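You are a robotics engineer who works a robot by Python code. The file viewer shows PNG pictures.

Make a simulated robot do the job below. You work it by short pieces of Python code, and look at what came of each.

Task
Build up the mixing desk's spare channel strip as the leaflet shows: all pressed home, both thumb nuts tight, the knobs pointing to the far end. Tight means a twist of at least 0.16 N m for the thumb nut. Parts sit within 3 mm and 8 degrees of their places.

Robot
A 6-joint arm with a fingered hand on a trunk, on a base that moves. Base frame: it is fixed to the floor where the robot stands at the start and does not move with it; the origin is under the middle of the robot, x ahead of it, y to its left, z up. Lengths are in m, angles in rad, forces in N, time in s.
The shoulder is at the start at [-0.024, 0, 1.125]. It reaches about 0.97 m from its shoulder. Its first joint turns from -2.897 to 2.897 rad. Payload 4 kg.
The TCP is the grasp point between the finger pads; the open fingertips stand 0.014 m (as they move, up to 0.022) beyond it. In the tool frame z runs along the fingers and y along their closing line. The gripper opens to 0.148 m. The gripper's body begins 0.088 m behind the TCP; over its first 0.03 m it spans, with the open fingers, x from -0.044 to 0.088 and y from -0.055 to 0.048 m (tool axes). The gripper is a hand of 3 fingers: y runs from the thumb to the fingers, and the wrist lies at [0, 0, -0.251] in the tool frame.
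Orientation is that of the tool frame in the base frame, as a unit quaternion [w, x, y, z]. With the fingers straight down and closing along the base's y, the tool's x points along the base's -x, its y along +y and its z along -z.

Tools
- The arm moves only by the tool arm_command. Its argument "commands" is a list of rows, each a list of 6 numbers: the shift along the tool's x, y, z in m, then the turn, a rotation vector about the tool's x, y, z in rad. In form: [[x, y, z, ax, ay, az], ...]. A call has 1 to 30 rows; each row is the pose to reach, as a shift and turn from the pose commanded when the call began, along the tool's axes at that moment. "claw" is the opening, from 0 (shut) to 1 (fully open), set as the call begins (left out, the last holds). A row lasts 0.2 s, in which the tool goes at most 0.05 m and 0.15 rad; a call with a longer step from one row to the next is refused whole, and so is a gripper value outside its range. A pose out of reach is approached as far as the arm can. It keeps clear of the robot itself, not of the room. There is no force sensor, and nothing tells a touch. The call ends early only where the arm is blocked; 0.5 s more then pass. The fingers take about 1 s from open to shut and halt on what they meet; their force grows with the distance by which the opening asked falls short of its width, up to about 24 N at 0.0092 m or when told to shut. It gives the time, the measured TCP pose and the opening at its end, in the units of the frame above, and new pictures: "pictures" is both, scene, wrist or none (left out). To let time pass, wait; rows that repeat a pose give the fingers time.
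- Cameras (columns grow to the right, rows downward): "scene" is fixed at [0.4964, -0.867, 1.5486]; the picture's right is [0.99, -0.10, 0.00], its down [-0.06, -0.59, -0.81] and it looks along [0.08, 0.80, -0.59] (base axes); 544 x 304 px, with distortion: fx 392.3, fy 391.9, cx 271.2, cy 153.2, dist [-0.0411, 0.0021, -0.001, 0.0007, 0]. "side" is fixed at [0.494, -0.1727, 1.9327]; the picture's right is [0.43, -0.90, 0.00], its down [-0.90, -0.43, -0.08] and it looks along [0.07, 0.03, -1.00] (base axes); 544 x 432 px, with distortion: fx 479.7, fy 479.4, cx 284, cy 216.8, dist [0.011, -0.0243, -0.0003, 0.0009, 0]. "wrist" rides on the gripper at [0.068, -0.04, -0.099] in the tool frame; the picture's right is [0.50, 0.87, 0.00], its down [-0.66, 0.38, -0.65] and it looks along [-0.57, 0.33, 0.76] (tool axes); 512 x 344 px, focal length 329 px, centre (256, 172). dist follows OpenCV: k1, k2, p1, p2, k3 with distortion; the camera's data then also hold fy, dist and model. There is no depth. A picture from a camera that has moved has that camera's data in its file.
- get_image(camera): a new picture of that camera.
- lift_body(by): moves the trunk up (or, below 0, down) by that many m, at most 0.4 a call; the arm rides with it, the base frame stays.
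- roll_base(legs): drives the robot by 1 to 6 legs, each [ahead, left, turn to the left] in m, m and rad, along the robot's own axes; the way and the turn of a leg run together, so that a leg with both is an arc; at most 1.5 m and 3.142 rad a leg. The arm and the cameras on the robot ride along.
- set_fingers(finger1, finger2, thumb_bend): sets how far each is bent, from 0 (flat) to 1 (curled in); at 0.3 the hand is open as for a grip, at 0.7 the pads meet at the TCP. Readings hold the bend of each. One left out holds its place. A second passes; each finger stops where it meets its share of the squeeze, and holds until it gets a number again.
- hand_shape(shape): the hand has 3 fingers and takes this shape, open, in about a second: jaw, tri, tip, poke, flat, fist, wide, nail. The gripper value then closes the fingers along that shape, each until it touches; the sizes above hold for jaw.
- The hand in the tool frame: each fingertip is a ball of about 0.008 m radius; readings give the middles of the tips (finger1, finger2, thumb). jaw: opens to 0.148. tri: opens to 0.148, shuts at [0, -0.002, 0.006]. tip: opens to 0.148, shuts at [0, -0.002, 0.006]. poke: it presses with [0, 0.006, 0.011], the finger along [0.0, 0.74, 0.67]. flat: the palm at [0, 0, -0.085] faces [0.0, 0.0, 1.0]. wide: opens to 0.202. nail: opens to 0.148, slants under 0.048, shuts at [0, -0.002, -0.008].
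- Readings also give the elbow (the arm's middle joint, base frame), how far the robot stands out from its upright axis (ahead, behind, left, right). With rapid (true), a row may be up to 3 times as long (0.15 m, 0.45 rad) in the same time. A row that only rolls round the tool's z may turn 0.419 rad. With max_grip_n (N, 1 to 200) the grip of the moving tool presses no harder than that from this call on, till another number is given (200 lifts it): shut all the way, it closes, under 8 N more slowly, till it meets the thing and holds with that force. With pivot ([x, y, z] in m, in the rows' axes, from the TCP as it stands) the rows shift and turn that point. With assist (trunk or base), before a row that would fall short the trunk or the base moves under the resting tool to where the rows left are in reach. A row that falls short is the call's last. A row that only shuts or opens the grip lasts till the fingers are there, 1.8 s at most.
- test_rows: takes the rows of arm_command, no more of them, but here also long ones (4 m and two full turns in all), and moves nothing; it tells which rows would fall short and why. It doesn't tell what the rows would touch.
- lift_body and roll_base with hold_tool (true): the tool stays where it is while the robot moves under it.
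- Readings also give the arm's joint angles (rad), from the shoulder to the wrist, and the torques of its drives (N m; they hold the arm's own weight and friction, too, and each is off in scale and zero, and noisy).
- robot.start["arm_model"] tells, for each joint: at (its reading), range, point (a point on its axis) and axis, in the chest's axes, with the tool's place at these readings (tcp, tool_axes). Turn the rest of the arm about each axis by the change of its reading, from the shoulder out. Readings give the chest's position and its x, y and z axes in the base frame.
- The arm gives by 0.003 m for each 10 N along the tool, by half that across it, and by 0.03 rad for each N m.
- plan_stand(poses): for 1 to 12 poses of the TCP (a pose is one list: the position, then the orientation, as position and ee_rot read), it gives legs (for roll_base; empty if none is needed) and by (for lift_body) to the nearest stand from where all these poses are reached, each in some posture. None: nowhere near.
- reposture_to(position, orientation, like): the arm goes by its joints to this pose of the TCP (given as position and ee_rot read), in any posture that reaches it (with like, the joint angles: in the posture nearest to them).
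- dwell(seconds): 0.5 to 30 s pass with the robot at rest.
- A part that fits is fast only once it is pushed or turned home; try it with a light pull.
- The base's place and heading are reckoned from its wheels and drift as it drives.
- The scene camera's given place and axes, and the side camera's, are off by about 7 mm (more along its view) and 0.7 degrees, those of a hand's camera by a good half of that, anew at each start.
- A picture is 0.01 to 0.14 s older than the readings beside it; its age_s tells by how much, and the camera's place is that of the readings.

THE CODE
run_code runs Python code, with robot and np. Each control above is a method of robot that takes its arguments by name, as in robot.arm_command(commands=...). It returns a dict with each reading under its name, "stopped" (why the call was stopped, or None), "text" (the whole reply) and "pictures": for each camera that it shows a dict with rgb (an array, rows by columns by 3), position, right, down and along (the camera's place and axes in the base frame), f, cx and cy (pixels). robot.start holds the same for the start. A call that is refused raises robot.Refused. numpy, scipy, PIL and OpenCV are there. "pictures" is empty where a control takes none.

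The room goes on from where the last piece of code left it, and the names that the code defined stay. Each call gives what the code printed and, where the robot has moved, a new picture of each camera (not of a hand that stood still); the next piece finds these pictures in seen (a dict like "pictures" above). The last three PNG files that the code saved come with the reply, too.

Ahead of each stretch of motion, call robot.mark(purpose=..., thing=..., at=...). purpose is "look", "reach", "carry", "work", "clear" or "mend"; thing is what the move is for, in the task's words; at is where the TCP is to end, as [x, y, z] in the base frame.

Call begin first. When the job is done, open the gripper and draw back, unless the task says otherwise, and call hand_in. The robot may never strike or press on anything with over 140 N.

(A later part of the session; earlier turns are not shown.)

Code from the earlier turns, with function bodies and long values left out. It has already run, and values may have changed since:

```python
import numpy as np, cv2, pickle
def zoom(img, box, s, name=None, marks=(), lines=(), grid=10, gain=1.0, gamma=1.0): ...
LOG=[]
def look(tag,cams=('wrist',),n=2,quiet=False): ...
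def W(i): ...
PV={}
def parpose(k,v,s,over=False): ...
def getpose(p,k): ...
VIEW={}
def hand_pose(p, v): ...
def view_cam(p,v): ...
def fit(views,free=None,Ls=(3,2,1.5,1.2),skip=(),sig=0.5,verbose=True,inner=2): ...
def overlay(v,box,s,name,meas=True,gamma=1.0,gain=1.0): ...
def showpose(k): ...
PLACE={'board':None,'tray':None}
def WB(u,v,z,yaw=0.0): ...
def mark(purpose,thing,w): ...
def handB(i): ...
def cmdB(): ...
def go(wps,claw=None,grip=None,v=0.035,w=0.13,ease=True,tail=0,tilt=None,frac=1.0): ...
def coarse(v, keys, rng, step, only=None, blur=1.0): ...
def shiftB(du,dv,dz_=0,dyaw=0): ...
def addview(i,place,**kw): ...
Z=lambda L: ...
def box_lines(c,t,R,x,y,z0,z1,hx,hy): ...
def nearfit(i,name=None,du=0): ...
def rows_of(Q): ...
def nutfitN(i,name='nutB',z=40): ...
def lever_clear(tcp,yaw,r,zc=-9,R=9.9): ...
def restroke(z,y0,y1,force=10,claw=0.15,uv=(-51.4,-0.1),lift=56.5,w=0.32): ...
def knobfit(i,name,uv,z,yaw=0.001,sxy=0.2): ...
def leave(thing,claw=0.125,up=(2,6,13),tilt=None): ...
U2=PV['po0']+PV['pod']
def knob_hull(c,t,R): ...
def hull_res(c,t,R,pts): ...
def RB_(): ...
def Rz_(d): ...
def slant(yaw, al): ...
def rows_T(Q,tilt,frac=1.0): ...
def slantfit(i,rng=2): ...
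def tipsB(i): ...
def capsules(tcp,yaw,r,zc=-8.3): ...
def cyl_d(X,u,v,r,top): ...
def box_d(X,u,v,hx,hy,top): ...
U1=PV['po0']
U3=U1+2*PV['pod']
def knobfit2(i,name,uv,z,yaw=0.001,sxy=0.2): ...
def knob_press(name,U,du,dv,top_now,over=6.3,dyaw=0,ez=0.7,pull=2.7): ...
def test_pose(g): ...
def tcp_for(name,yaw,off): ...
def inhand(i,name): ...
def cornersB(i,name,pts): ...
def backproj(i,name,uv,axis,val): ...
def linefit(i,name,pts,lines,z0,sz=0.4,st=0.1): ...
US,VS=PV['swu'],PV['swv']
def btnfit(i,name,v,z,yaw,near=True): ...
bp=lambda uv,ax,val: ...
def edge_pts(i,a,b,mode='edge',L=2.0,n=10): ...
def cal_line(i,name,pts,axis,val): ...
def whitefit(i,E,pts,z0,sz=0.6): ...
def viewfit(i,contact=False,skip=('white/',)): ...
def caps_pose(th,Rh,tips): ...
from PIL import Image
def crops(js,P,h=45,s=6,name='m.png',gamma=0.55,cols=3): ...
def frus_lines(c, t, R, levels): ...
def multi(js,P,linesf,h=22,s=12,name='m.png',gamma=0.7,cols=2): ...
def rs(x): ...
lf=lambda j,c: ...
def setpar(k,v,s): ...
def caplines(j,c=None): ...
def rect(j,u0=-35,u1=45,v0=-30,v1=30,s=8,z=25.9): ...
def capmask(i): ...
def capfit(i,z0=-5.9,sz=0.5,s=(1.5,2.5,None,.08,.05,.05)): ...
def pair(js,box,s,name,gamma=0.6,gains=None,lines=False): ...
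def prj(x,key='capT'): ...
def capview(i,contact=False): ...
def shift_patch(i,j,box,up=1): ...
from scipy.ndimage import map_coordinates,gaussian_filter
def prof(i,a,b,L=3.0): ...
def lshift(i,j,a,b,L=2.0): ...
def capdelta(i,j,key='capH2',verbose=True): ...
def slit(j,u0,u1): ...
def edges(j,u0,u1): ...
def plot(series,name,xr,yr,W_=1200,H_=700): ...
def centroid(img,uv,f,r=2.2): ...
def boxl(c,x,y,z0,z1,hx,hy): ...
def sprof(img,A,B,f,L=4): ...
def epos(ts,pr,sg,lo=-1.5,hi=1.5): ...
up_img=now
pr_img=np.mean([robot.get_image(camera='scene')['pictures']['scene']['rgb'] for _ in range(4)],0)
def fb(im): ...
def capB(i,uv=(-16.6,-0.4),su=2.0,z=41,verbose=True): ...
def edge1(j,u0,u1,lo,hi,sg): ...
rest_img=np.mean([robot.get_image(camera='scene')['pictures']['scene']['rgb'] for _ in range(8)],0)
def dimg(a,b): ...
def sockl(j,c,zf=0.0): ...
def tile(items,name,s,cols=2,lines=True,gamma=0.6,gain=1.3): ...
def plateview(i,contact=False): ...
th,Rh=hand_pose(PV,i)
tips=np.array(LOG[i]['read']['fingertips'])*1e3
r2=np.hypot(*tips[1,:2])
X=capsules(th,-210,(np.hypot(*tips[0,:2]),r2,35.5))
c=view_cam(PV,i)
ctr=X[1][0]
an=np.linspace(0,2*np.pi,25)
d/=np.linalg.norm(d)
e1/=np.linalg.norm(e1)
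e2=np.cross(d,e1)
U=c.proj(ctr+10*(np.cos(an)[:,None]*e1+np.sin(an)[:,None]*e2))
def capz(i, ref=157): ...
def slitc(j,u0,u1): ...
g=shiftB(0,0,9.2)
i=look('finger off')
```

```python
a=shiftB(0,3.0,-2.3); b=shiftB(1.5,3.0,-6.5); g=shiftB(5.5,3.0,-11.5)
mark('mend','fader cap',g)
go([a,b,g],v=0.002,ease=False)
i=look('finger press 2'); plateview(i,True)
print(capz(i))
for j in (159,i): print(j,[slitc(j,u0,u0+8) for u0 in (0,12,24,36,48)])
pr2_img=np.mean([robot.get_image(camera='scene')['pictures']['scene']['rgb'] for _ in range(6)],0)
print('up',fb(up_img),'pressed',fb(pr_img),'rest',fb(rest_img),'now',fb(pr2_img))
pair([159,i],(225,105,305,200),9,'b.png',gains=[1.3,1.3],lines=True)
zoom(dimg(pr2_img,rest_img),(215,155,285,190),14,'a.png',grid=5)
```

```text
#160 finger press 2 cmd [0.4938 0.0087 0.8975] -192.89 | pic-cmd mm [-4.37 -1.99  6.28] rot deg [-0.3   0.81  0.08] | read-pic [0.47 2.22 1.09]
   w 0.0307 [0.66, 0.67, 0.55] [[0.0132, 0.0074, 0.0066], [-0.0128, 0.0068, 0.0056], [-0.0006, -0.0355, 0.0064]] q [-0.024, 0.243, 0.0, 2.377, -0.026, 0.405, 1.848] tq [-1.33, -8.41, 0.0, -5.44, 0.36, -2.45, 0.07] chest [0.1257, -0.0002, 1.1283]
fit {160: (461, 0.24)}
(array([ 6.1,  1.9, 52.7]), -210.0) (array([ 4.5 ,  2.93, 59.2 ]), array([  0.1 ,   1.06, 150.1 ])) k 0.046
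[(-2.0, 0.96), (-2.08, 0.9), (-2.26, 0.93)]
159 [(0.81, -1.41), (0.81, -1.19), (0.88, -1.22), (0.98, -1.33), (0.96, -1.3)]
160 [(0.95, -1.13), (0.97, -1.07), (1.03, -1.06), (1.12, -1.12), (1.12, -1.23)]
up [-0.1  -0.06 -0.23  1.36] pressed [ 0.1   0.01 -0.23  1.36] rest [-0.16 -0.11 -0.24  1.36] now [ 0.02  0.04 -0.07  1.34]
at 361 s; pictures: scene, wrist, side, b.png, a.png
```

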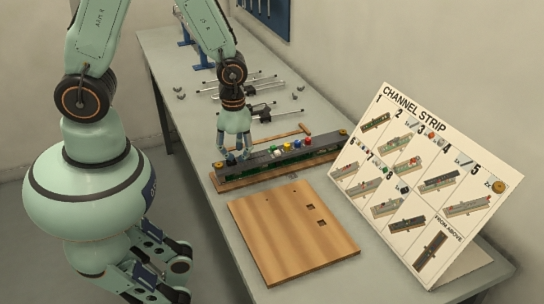

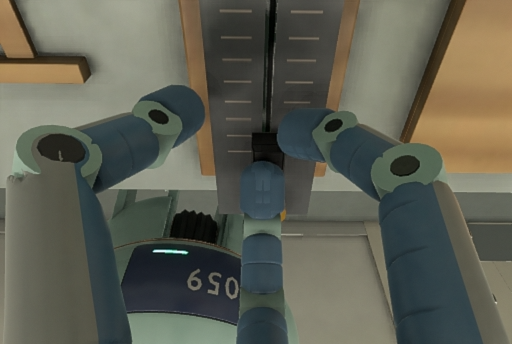

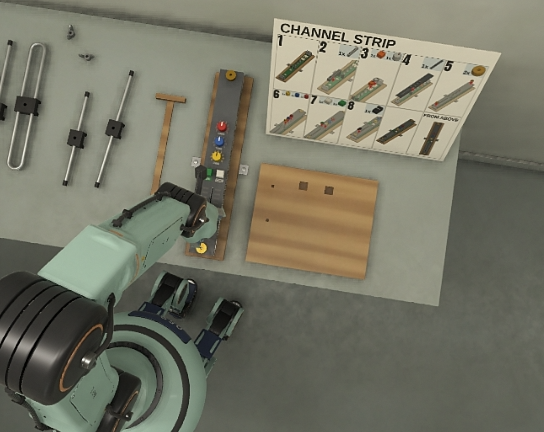

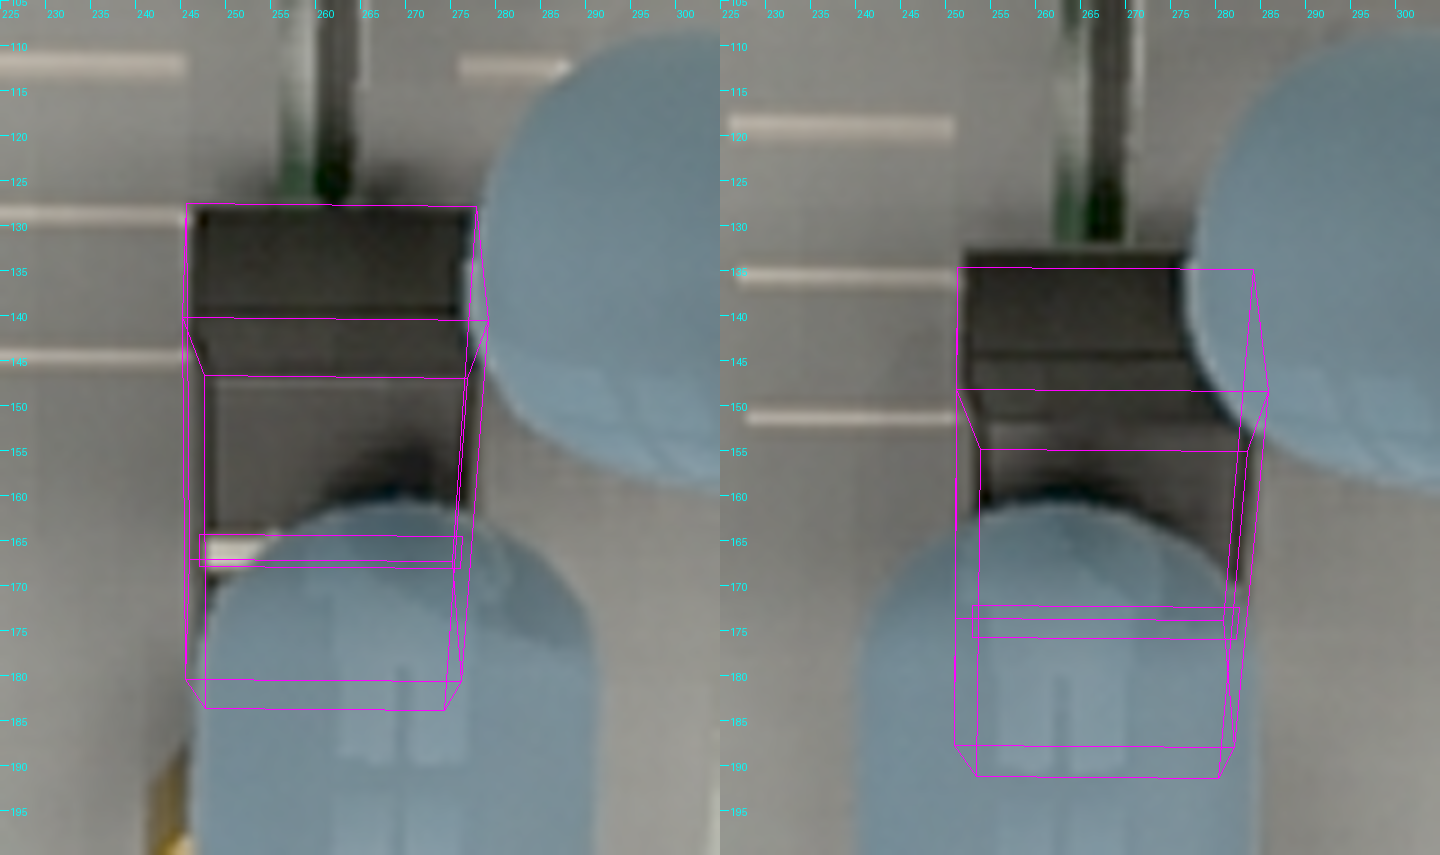

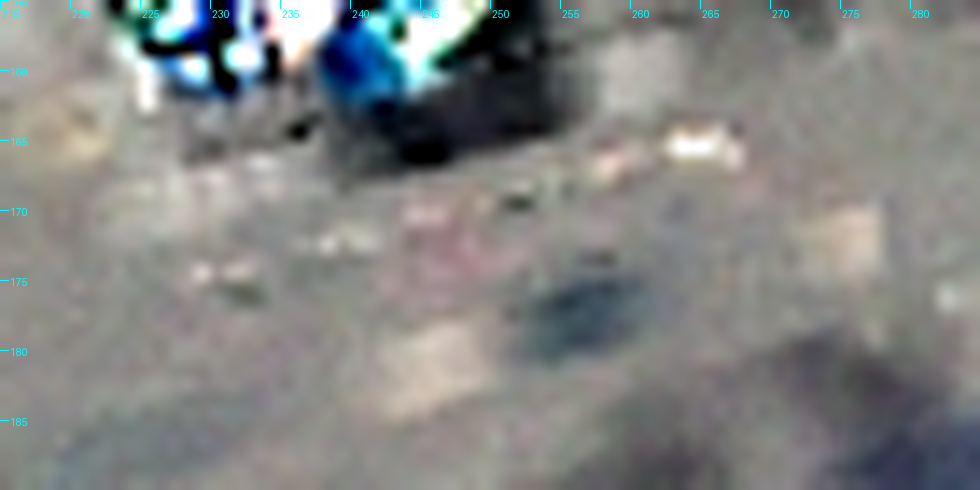

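```python
a=shiftB(-2.0,-0.5,4.0); b=shiftB(-3.5,-1.0,8.0); g=shiftB(-4.0,-1.0,12.0)
mark('clear','fader cap',g)
go([a,b,g],v=0.002,ease=False)
i=look('finger off 2'); plateview(i)
print(capz(i))
for j in (159,160,i): print(j,[slitc(j,u0,u0+8) for u0 in (0,12,24,36,48)])
off2_img=np.mean([robot.get_image(camera='scene')['pictures']['scene']['rgb'] for _ in range(6)],0)
print('rest',fb(rest_img),'pressed',fb(pr2_img),'now',fb(off2_img))
pair([159,i],(225,105,305,200),9,'b.png',gains=[1.3,1.3],lines=True)
zoom(dimg(off2_img,rest_img),(215,155,285,190),14,'a.png',grid=5)
```

```text
#161 finger off 2 cmd [0.4903 0.0065 0.9095] -192.89 | pic-cmd mm [-0.96 -0.55  1.74] rot deg [-0.05  0.18  0.09] | read-pic [ 0.79  0.91 -1.96]
   w 0.0307 [0.66, 0.66, 0.55] [[0.0132, 0.0074, 0.0066], [-0.0125, 0.0085, 0.0065], [-0.0006, -0.0355, 0.0064]] q [-0.017, 0.218, 0.0, 2.389, -0.012, 0.405, 1.829] tq [-0.06, -12.33, 0.18, -3.88, 0.05, -0.06, 0.04] chest [0.1274, 0.0003, 1.1294]
fit {161: (452, 0.28)}
(array([ 2.1,  0.9, 64.7]), -210.0) (array([ 4.  ,  2.08, 65.09]), array([  0.14,   0.33, 150.06])) k 0.036
[(-2.04, 0.95), (-1.78, 1.0), (-1.9, 0.95)]
159 [(0.81, -1.41), (0.81, -1.19), (0.88, -1.22), (0.98, -1.33), (0.96, -1.3)]
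160 [(0.95, -1.13), (0.97, -1.07), (1.03, -1.06), (1.12, -1.12), (1.12, -1.23)]
161 [(0.92, -1.3), (0.86, -1.22), (0.88, -1.16), (1.05, -1.33), (1.03, -1.38)]
rest [-0.16 -0.11 -0.24  1.36] pressed [ 0.02  0.04 -0.07  1.34] now [0.01 0.04 0.01 1.38]
at 363 s; pictures: scene, wrist, side, b.png, a.png
```

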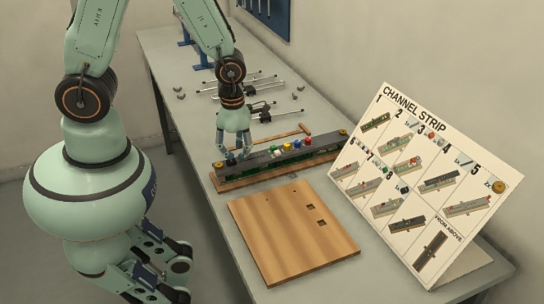

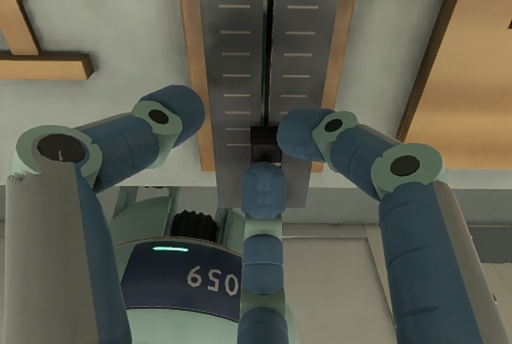

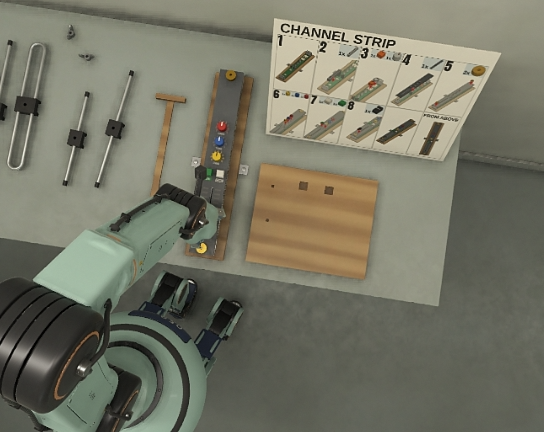

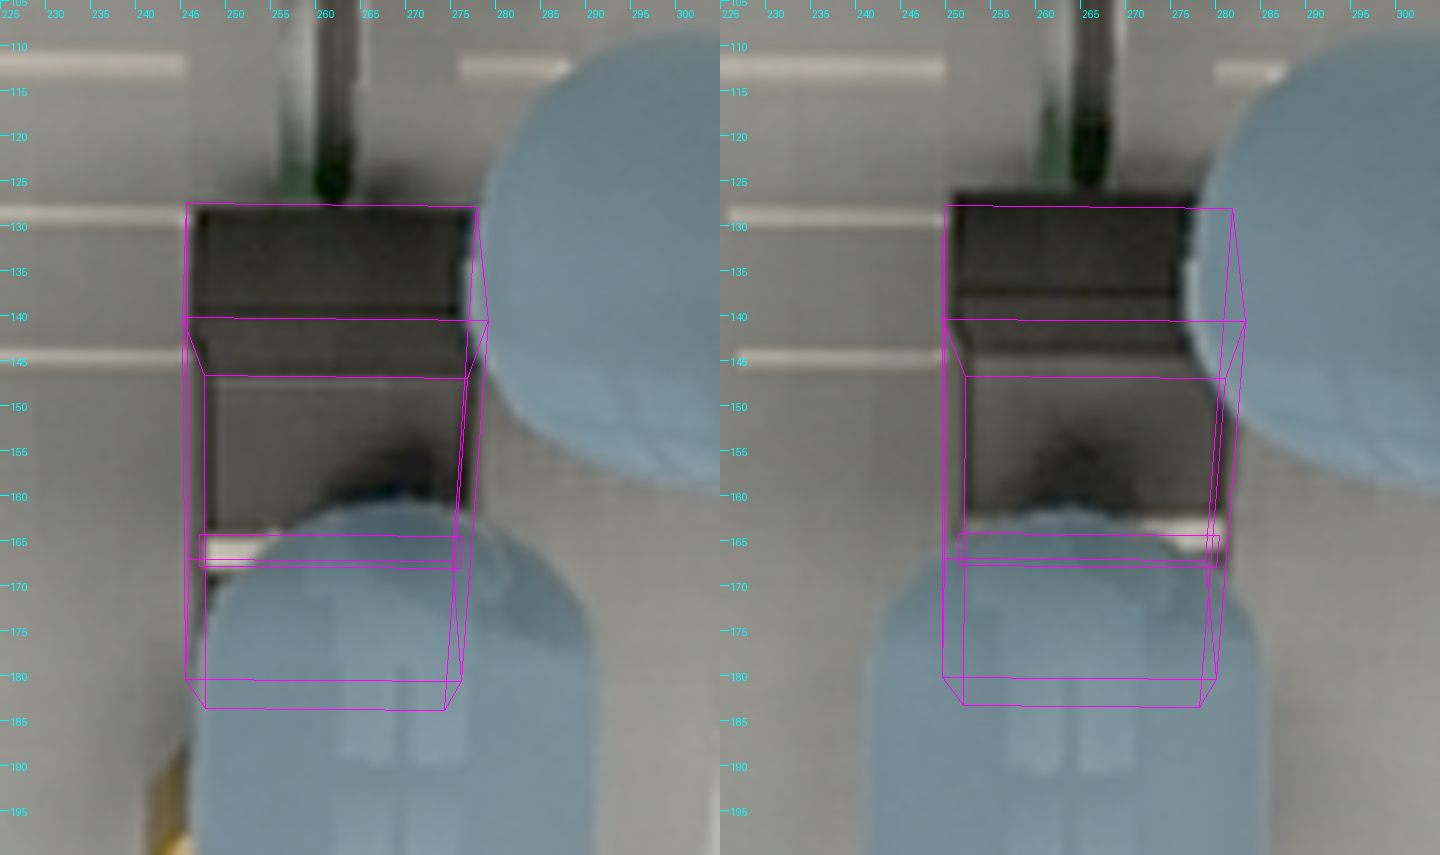

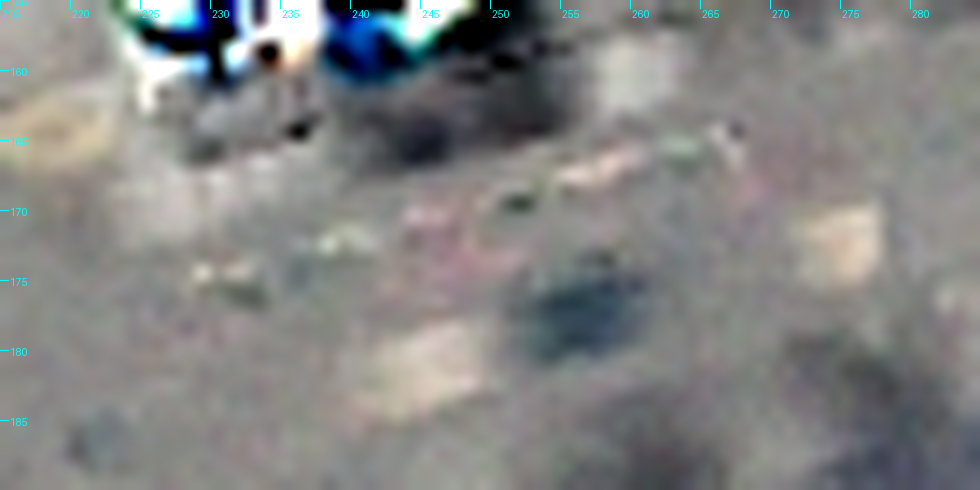

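```python
g=WB(213,166,92,-120)
print(test_pose(g))
mark('clear','fader cap',g)
go([shiftB(4,2,30)],v=0.02,ease=False)
go([WB(60,50,108,-188),g],claw=1.0)
i=look('drawn back',cams=('wrist','scene','side'))
addview(i,PLACE)
coarse(i,['V%d.%d'%(i,k) for k in range(3)],(4,4,3),(.4,.4,.5),only=('plate','board'))
fit([i],free=lambda k:k.startswith('V%d.'%i),Ls=(2,1.5,1.2)); print(cmdB(),handB(i),view_cam(PV,i).C)
zoom(W(i),(0,120,512,344),3,'b.png',gamma=0.7,grid=50)
overlay(i,(0,120,512,344),3,'a.png',gamma=0.7)
```

```text
every row is in reach
#162 drawn back cmd [0.6433 0.2264 0.9368] -102.89 | pic-cmd mm [-1.39  0.08  1.44] rot deg [0.06 0.38 0.18] | read-pic [ 0.83  0.53 -1.37]
   w 0.1472 [0.3, 0.3, 0.3] [[0.0714, 0.041, 0.0062], [-0.0711, 0.0408, 0.0056], [0.0, -0.0819, 0.0057]] q [-0.44, 0.541, 0.0, 1.665, -0.073, 0.82, 0.716] tq [-0.96, -19.33, 0.17, -5.81, 0.14, -0.07, 0.05] chest [0.1275, 0.0005, 1.1294]
fit {162: (619, 0.26)}
(array([213., 166.,  92.]), -120.0) (array([211.85, 167.78,  92.03]), array([   0.2 ,    0.3 , -119.77])) [208.8855 250.3198 193.776 ]
at 367 s; pictures: scene, wrist, side, b.png, a.png
```

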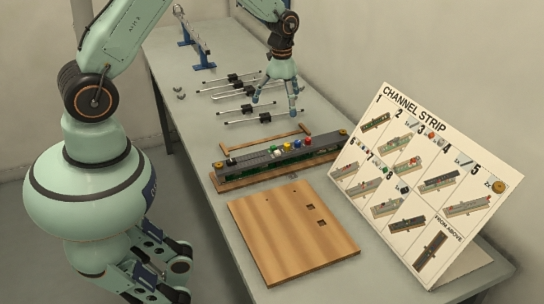

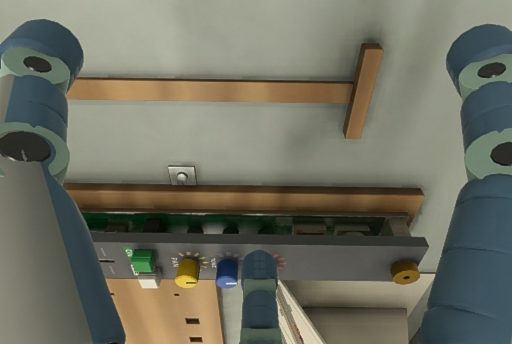

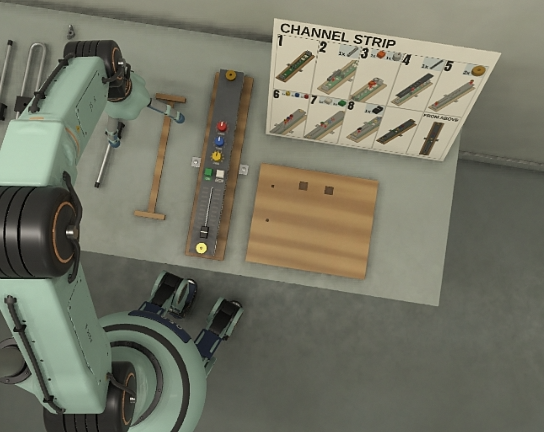

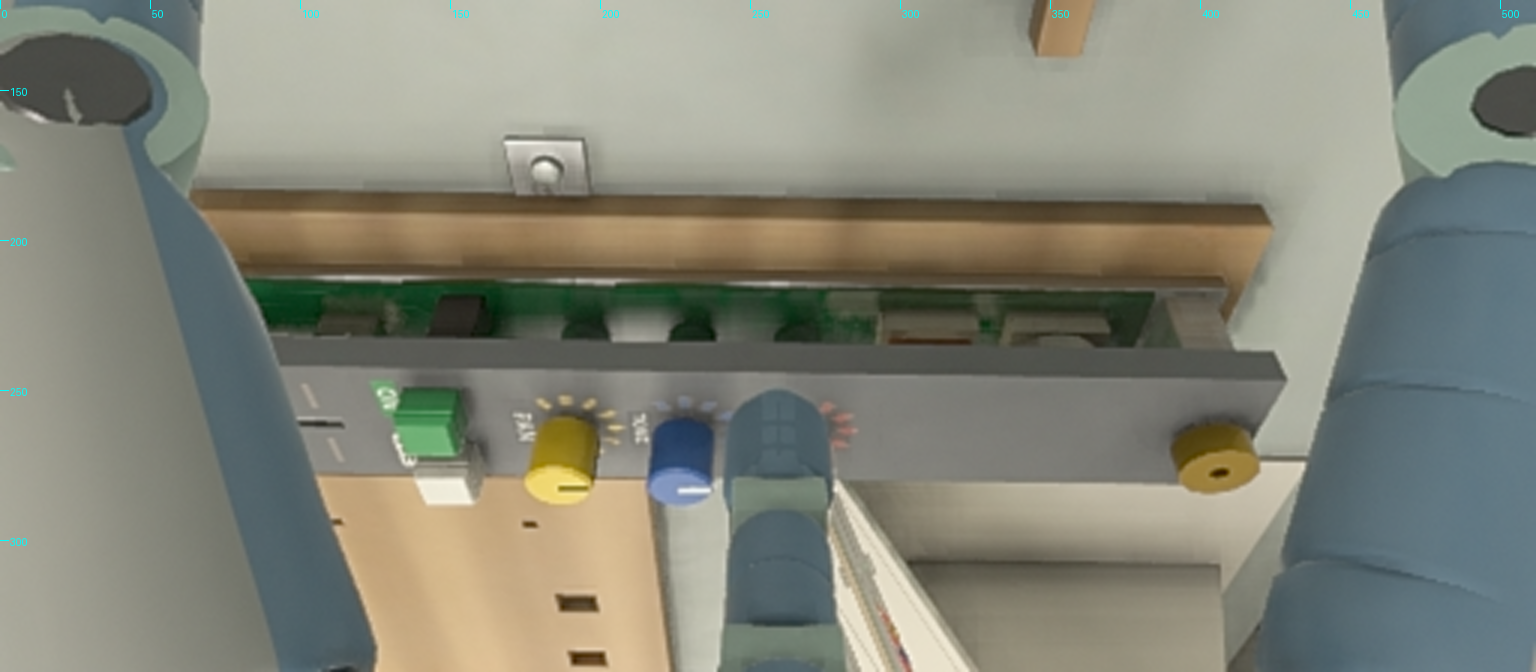

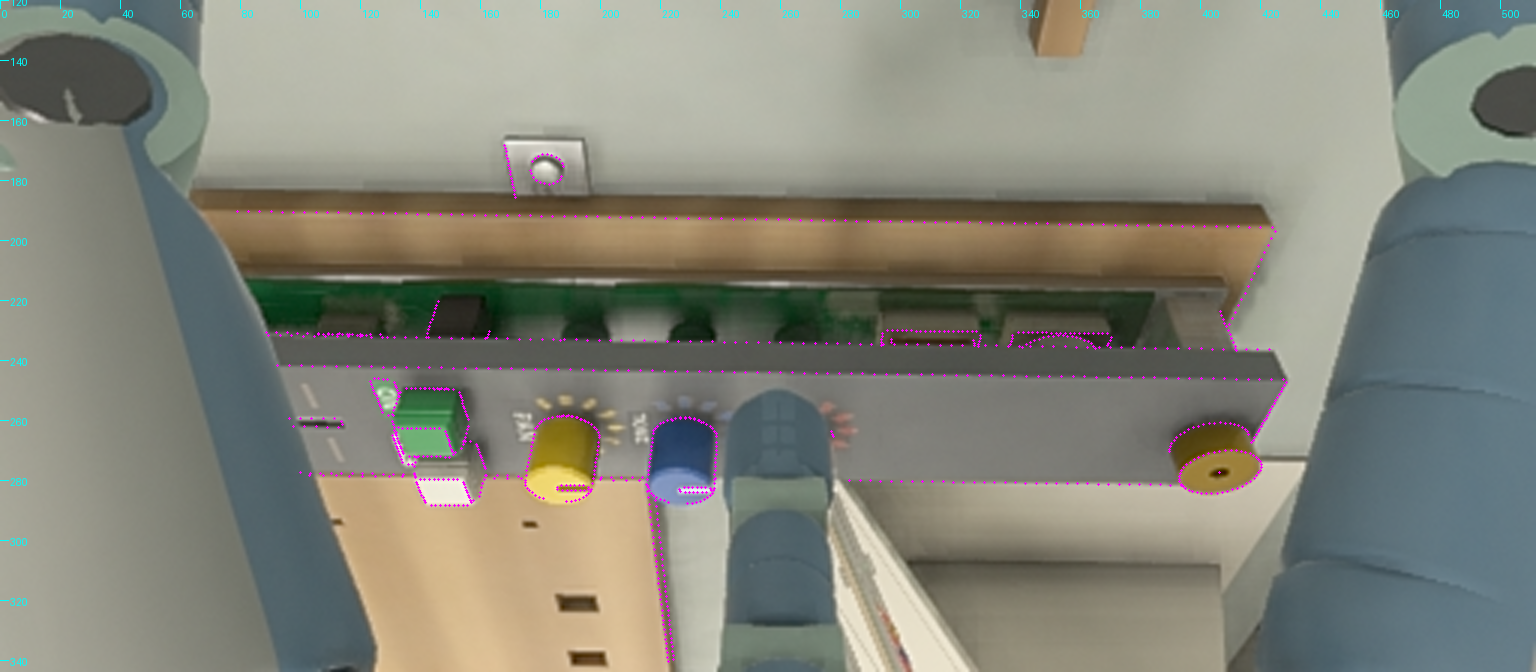

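```python
i=162; c=view_cam(PV,i)
for nm,(u_,v_,z_) in dict(green=(US,VS,40.1),white=(US,-VS,40.1),yellow=(U1,0,45.2),blue=(U2,0,45.2)).items():
    k='%s_fin'%nm; y0=getpose(PV,PLACE[nm][0])[5]; parpose(k,[u_,v_,z_+0.6,0,0,y0],(0.15,0.1,2,0.003,0.003,0.1),True); VIEW[i]['place'][nm]=(k,'B')
    fit([i],free=lambda n:n.startswith(k+'.'),Ls=(1.5,1.2,1.0),verbose=False); showpose(k)
P=lambda *a:c.proj(np.array(a,float))
L=[[P(248,11.9,z),P(273.3,11.9,z)] for z in (0,1.3)]+[[P(245.6,15,0),P(275.6,15,0)],[P(285.4,15,0),P(315.5,15,0)]]
an=np.linspace(0.6,np.pi-0.6,15); U=[P(300.5+13.95*np.cos(a),0.1+13.95*np.sin(a),0) for a in an]; L+=[[U[n],U[n+1]] for n in range(14)]
zoom(W(i),(285,212,377,244),16,'a.png',gamma=0.7,gain=1.4,grid=5)
zoom(W(i),(285,212,377,244),16,'b.png',gamma=0.7,gain=1.4,grid=5,lines=L)
img=np.asarray(W(i),float); zs=np.arange(-9,4,0.05); ser=[]
for lab,us_,v_ in (('orange',np.linspace(251,271,21),11.9),('can',np.linspace(299,302,7),14.0),('fader far socket',np.linspace(74,86,13),8.7)):
    for ch in (0,1):
        pr=np.mean([map_coordinates(img[...,ch],(c.proj(np.c_[0*zs+u_,0*zs+v_,zs])-0.5).T[::-1],order=3) for u_ in us_],0); ser.append((lab+' ch%d'%ch,zs,pr))
plot(ser,'c.png',(-9,4),(20,130))
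```

```text
green_fin [116.79  12.96  39.59] [-0.02  0.02 88.07] sd [0.09 0.1  0.14] [0.17 0.17 1.14]
white_fin [116.85 -12.94  39.38] [-0.01  0.01  1.5 ] sd [0.11 0.1  0.16] [0.17 0.17 1.53]
yellow_fin [152.88   0.    45.67] [-0.01  0.01  3.33] sd [0.09 0.1  0.16] [0.17 0.17 3.83]
blue_fin [186.63   0.01  45.53] [-0.    0.04  4.13] sd [0.09 0.1  0.16] [0.17 0.17 3.58]
at 367 s; pictures: a.png, b.png, c.png
```

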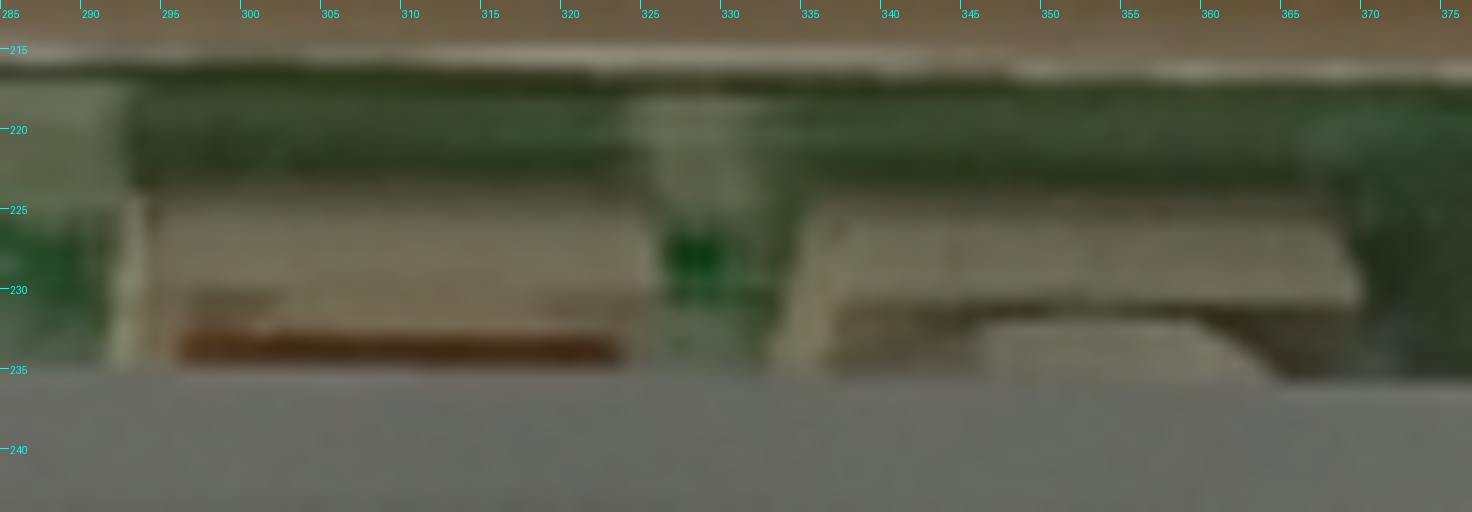

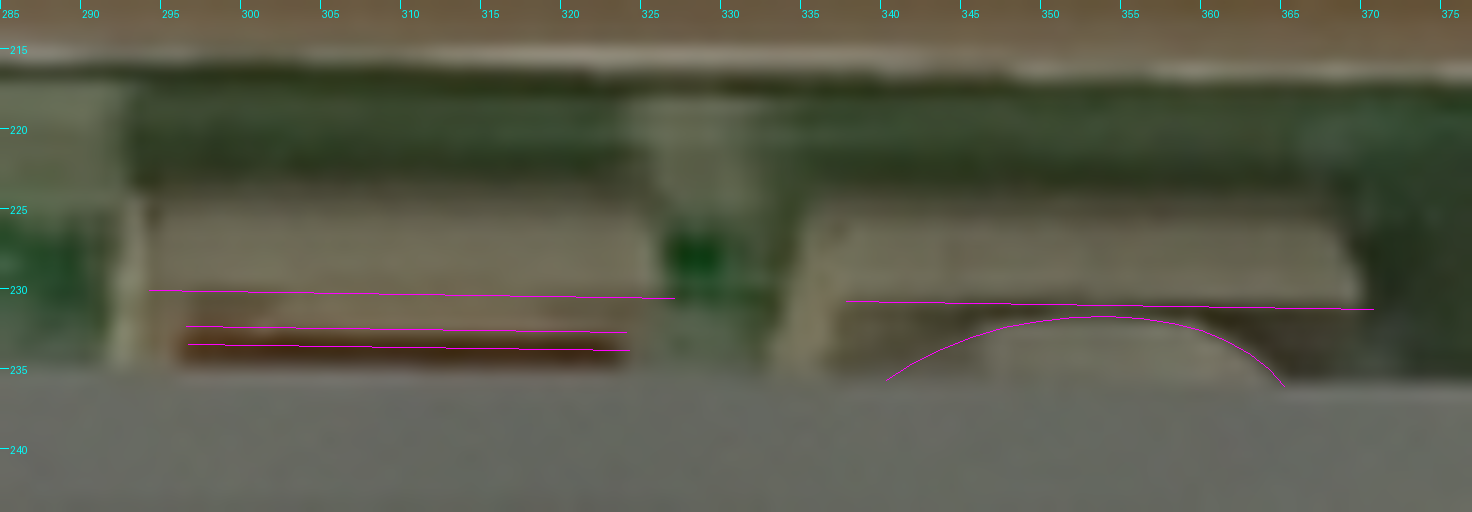

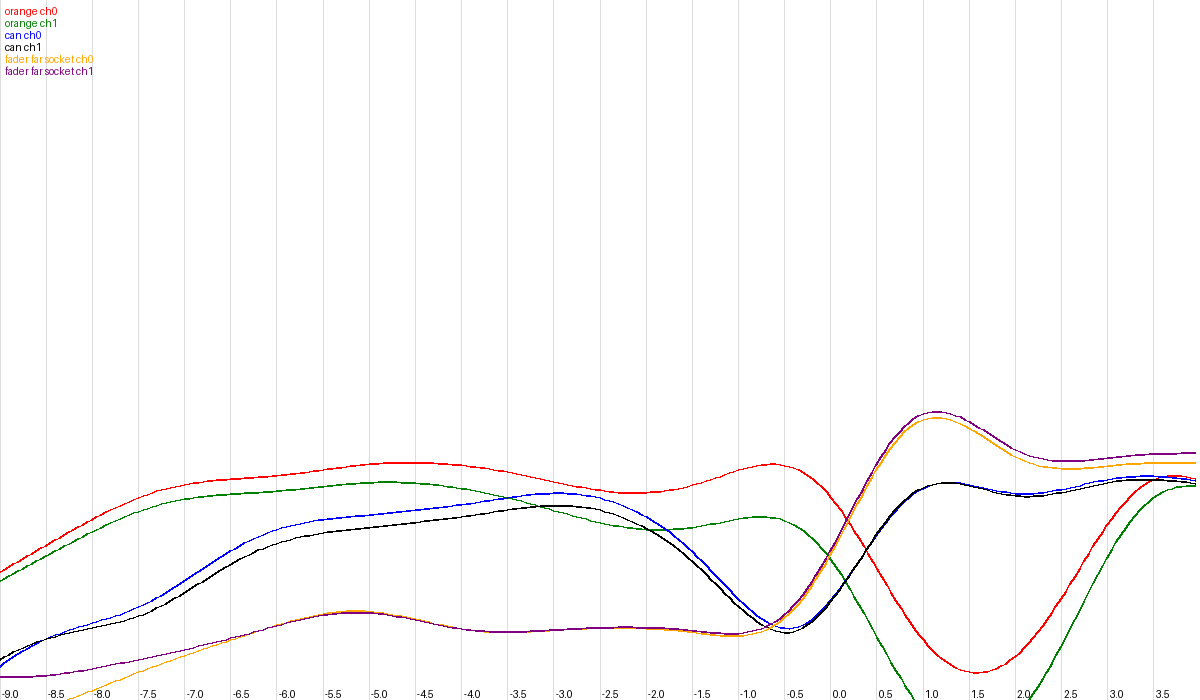

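```python
for j in (137,140):
    for nm,u_ in (('yellow',U1),('blue',U2),('red',U3)):
        k='%s_chk%d'%(nm,j); y0=getpose(PV,PLACE[nm][0])[5]; parpose(k,[u_,0,45.8,0,0,y0],(0.12,0.12,2,0.003,0.003,0.1),True); VIEW[j]['place'][nm]=(k,'B')
        fit([j],free=lambda n:n.startswith(k+'.'),Ls=(2,1.5,1.2,1.0),verbose=False); showpose(k)
sd=np.mean([robot.get_image(camera='side')['pictures']['side']['rgb'] for _ in range(3)],0).astype(np.uint8)
sc_=np.mean([robot.get_image(camera='scene')['pictures']['scene']['rgb'] for _ in range(3)],0).astype(np.uint8)
a=zoom(sd,(175,60,265,270),5,grid=50); b=zoom(sd,(265,90,500,170),5,grid=50); M=Image.new('RGB',(a.size[0]+b.size[0],a.size[1])); M.paste(a,(0,0)); M.paste(b,(a.size[0],0)); M.paste(zoom(sc_,(205,115,360,195),7,grid=50),(a.size[0],b.size[1]+20)); M.save('a.png')
M=Image.new('RGB',(544*2,432+304))
for n,(x,y) in enumerate(((robot.start['pictures']['side']['rgb'],robot.start['pictures']['scene']['rgb']),(sd,sc_))):
    M.paste(Image.fromarray(np.asarray(x,np.uint8)),(544*n,0)); M.paste(Image.fromarray(np.asarray(y,np.uint8)),(544*n,432))
M.save('b.png'); print('fader edge',fb(sc_.astype(float)),'when proud',fb(rest_img))
```

```text
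yellow_chk137 [152.76   0.    45.1 ] [-0.    0.04  0.86] sd [0.05 0.12 0.19] [0.17 0.16 1.31]
blue_chk137 [186.67   0.01  45.33] [0.01 0.02 2.44] sd [0.06 0.1  0.12] [0.17 0.16 1.11]
red_chk137 [220.71   0.02  44.85] [0.01 0.02 0.09] sd [0.1  0.11 0.24] [0.17 0.17 5.73]
yellow_chk140 [152.67   0.03  45.04] [0.01 0.08 0.62] sd [0.05 0.12 0.2 ] [0.17 0.16 1.9 ]
blue_chk140 [186.57   0.06  45.2 ] [0.02 0.04 2.77] sd [0.06 0.1  0.12] [0.17 0.16 1.04]
red_chk140 [220.74   0.    45.8 ] [0.   0.   0.09] sd [0.12 0.12 2.  ] [0.17 0.17 5.73]
fader edge [0.01 0.04 0.03 1.38] when proud [-0.16 -0.11 -0.24  1.36]
at 367 s; pictures: a.png, b.png
```

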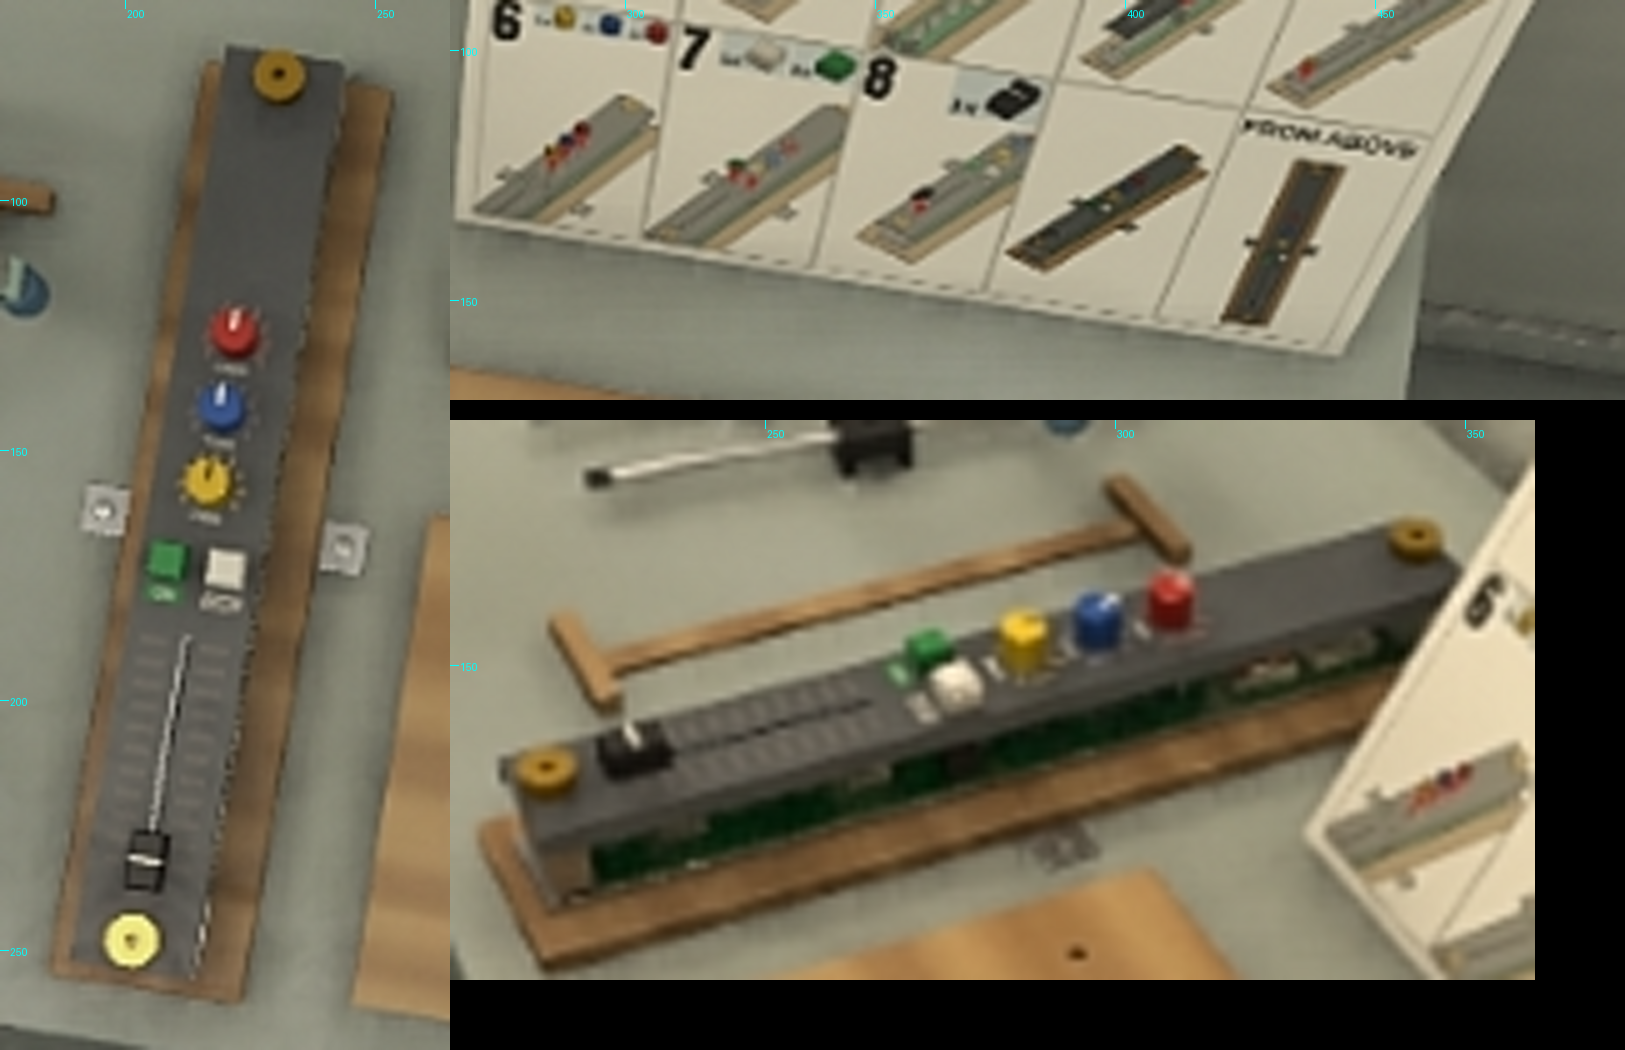

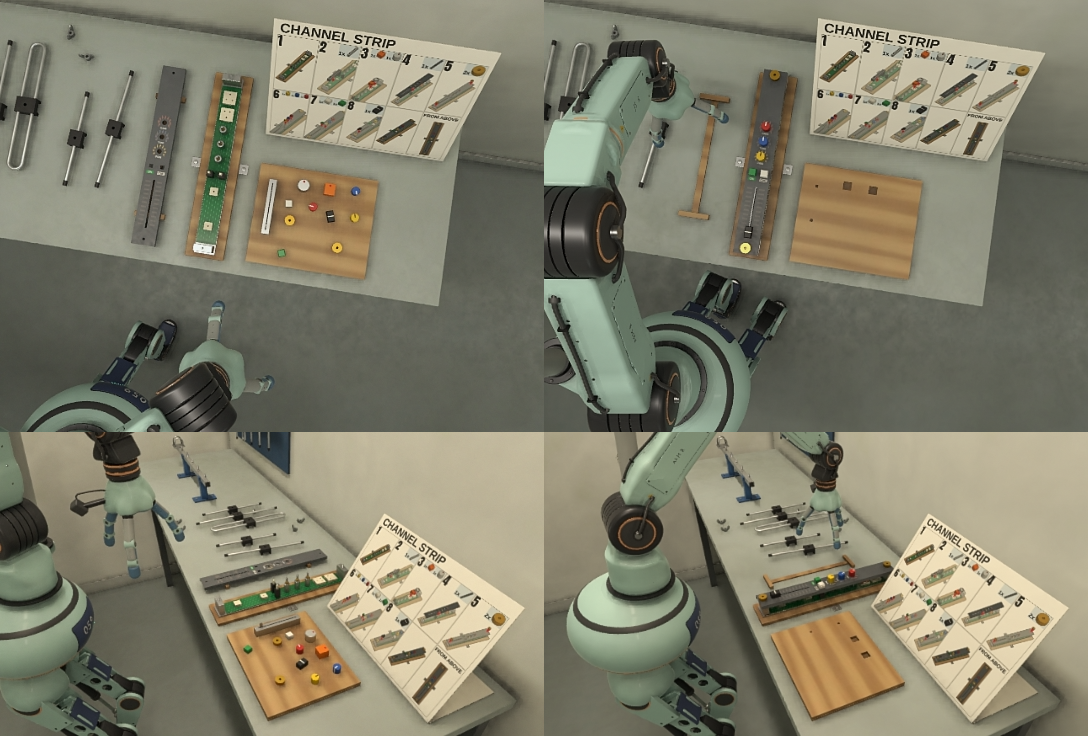

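Request:
hand_in()

```text
Handed in.
```

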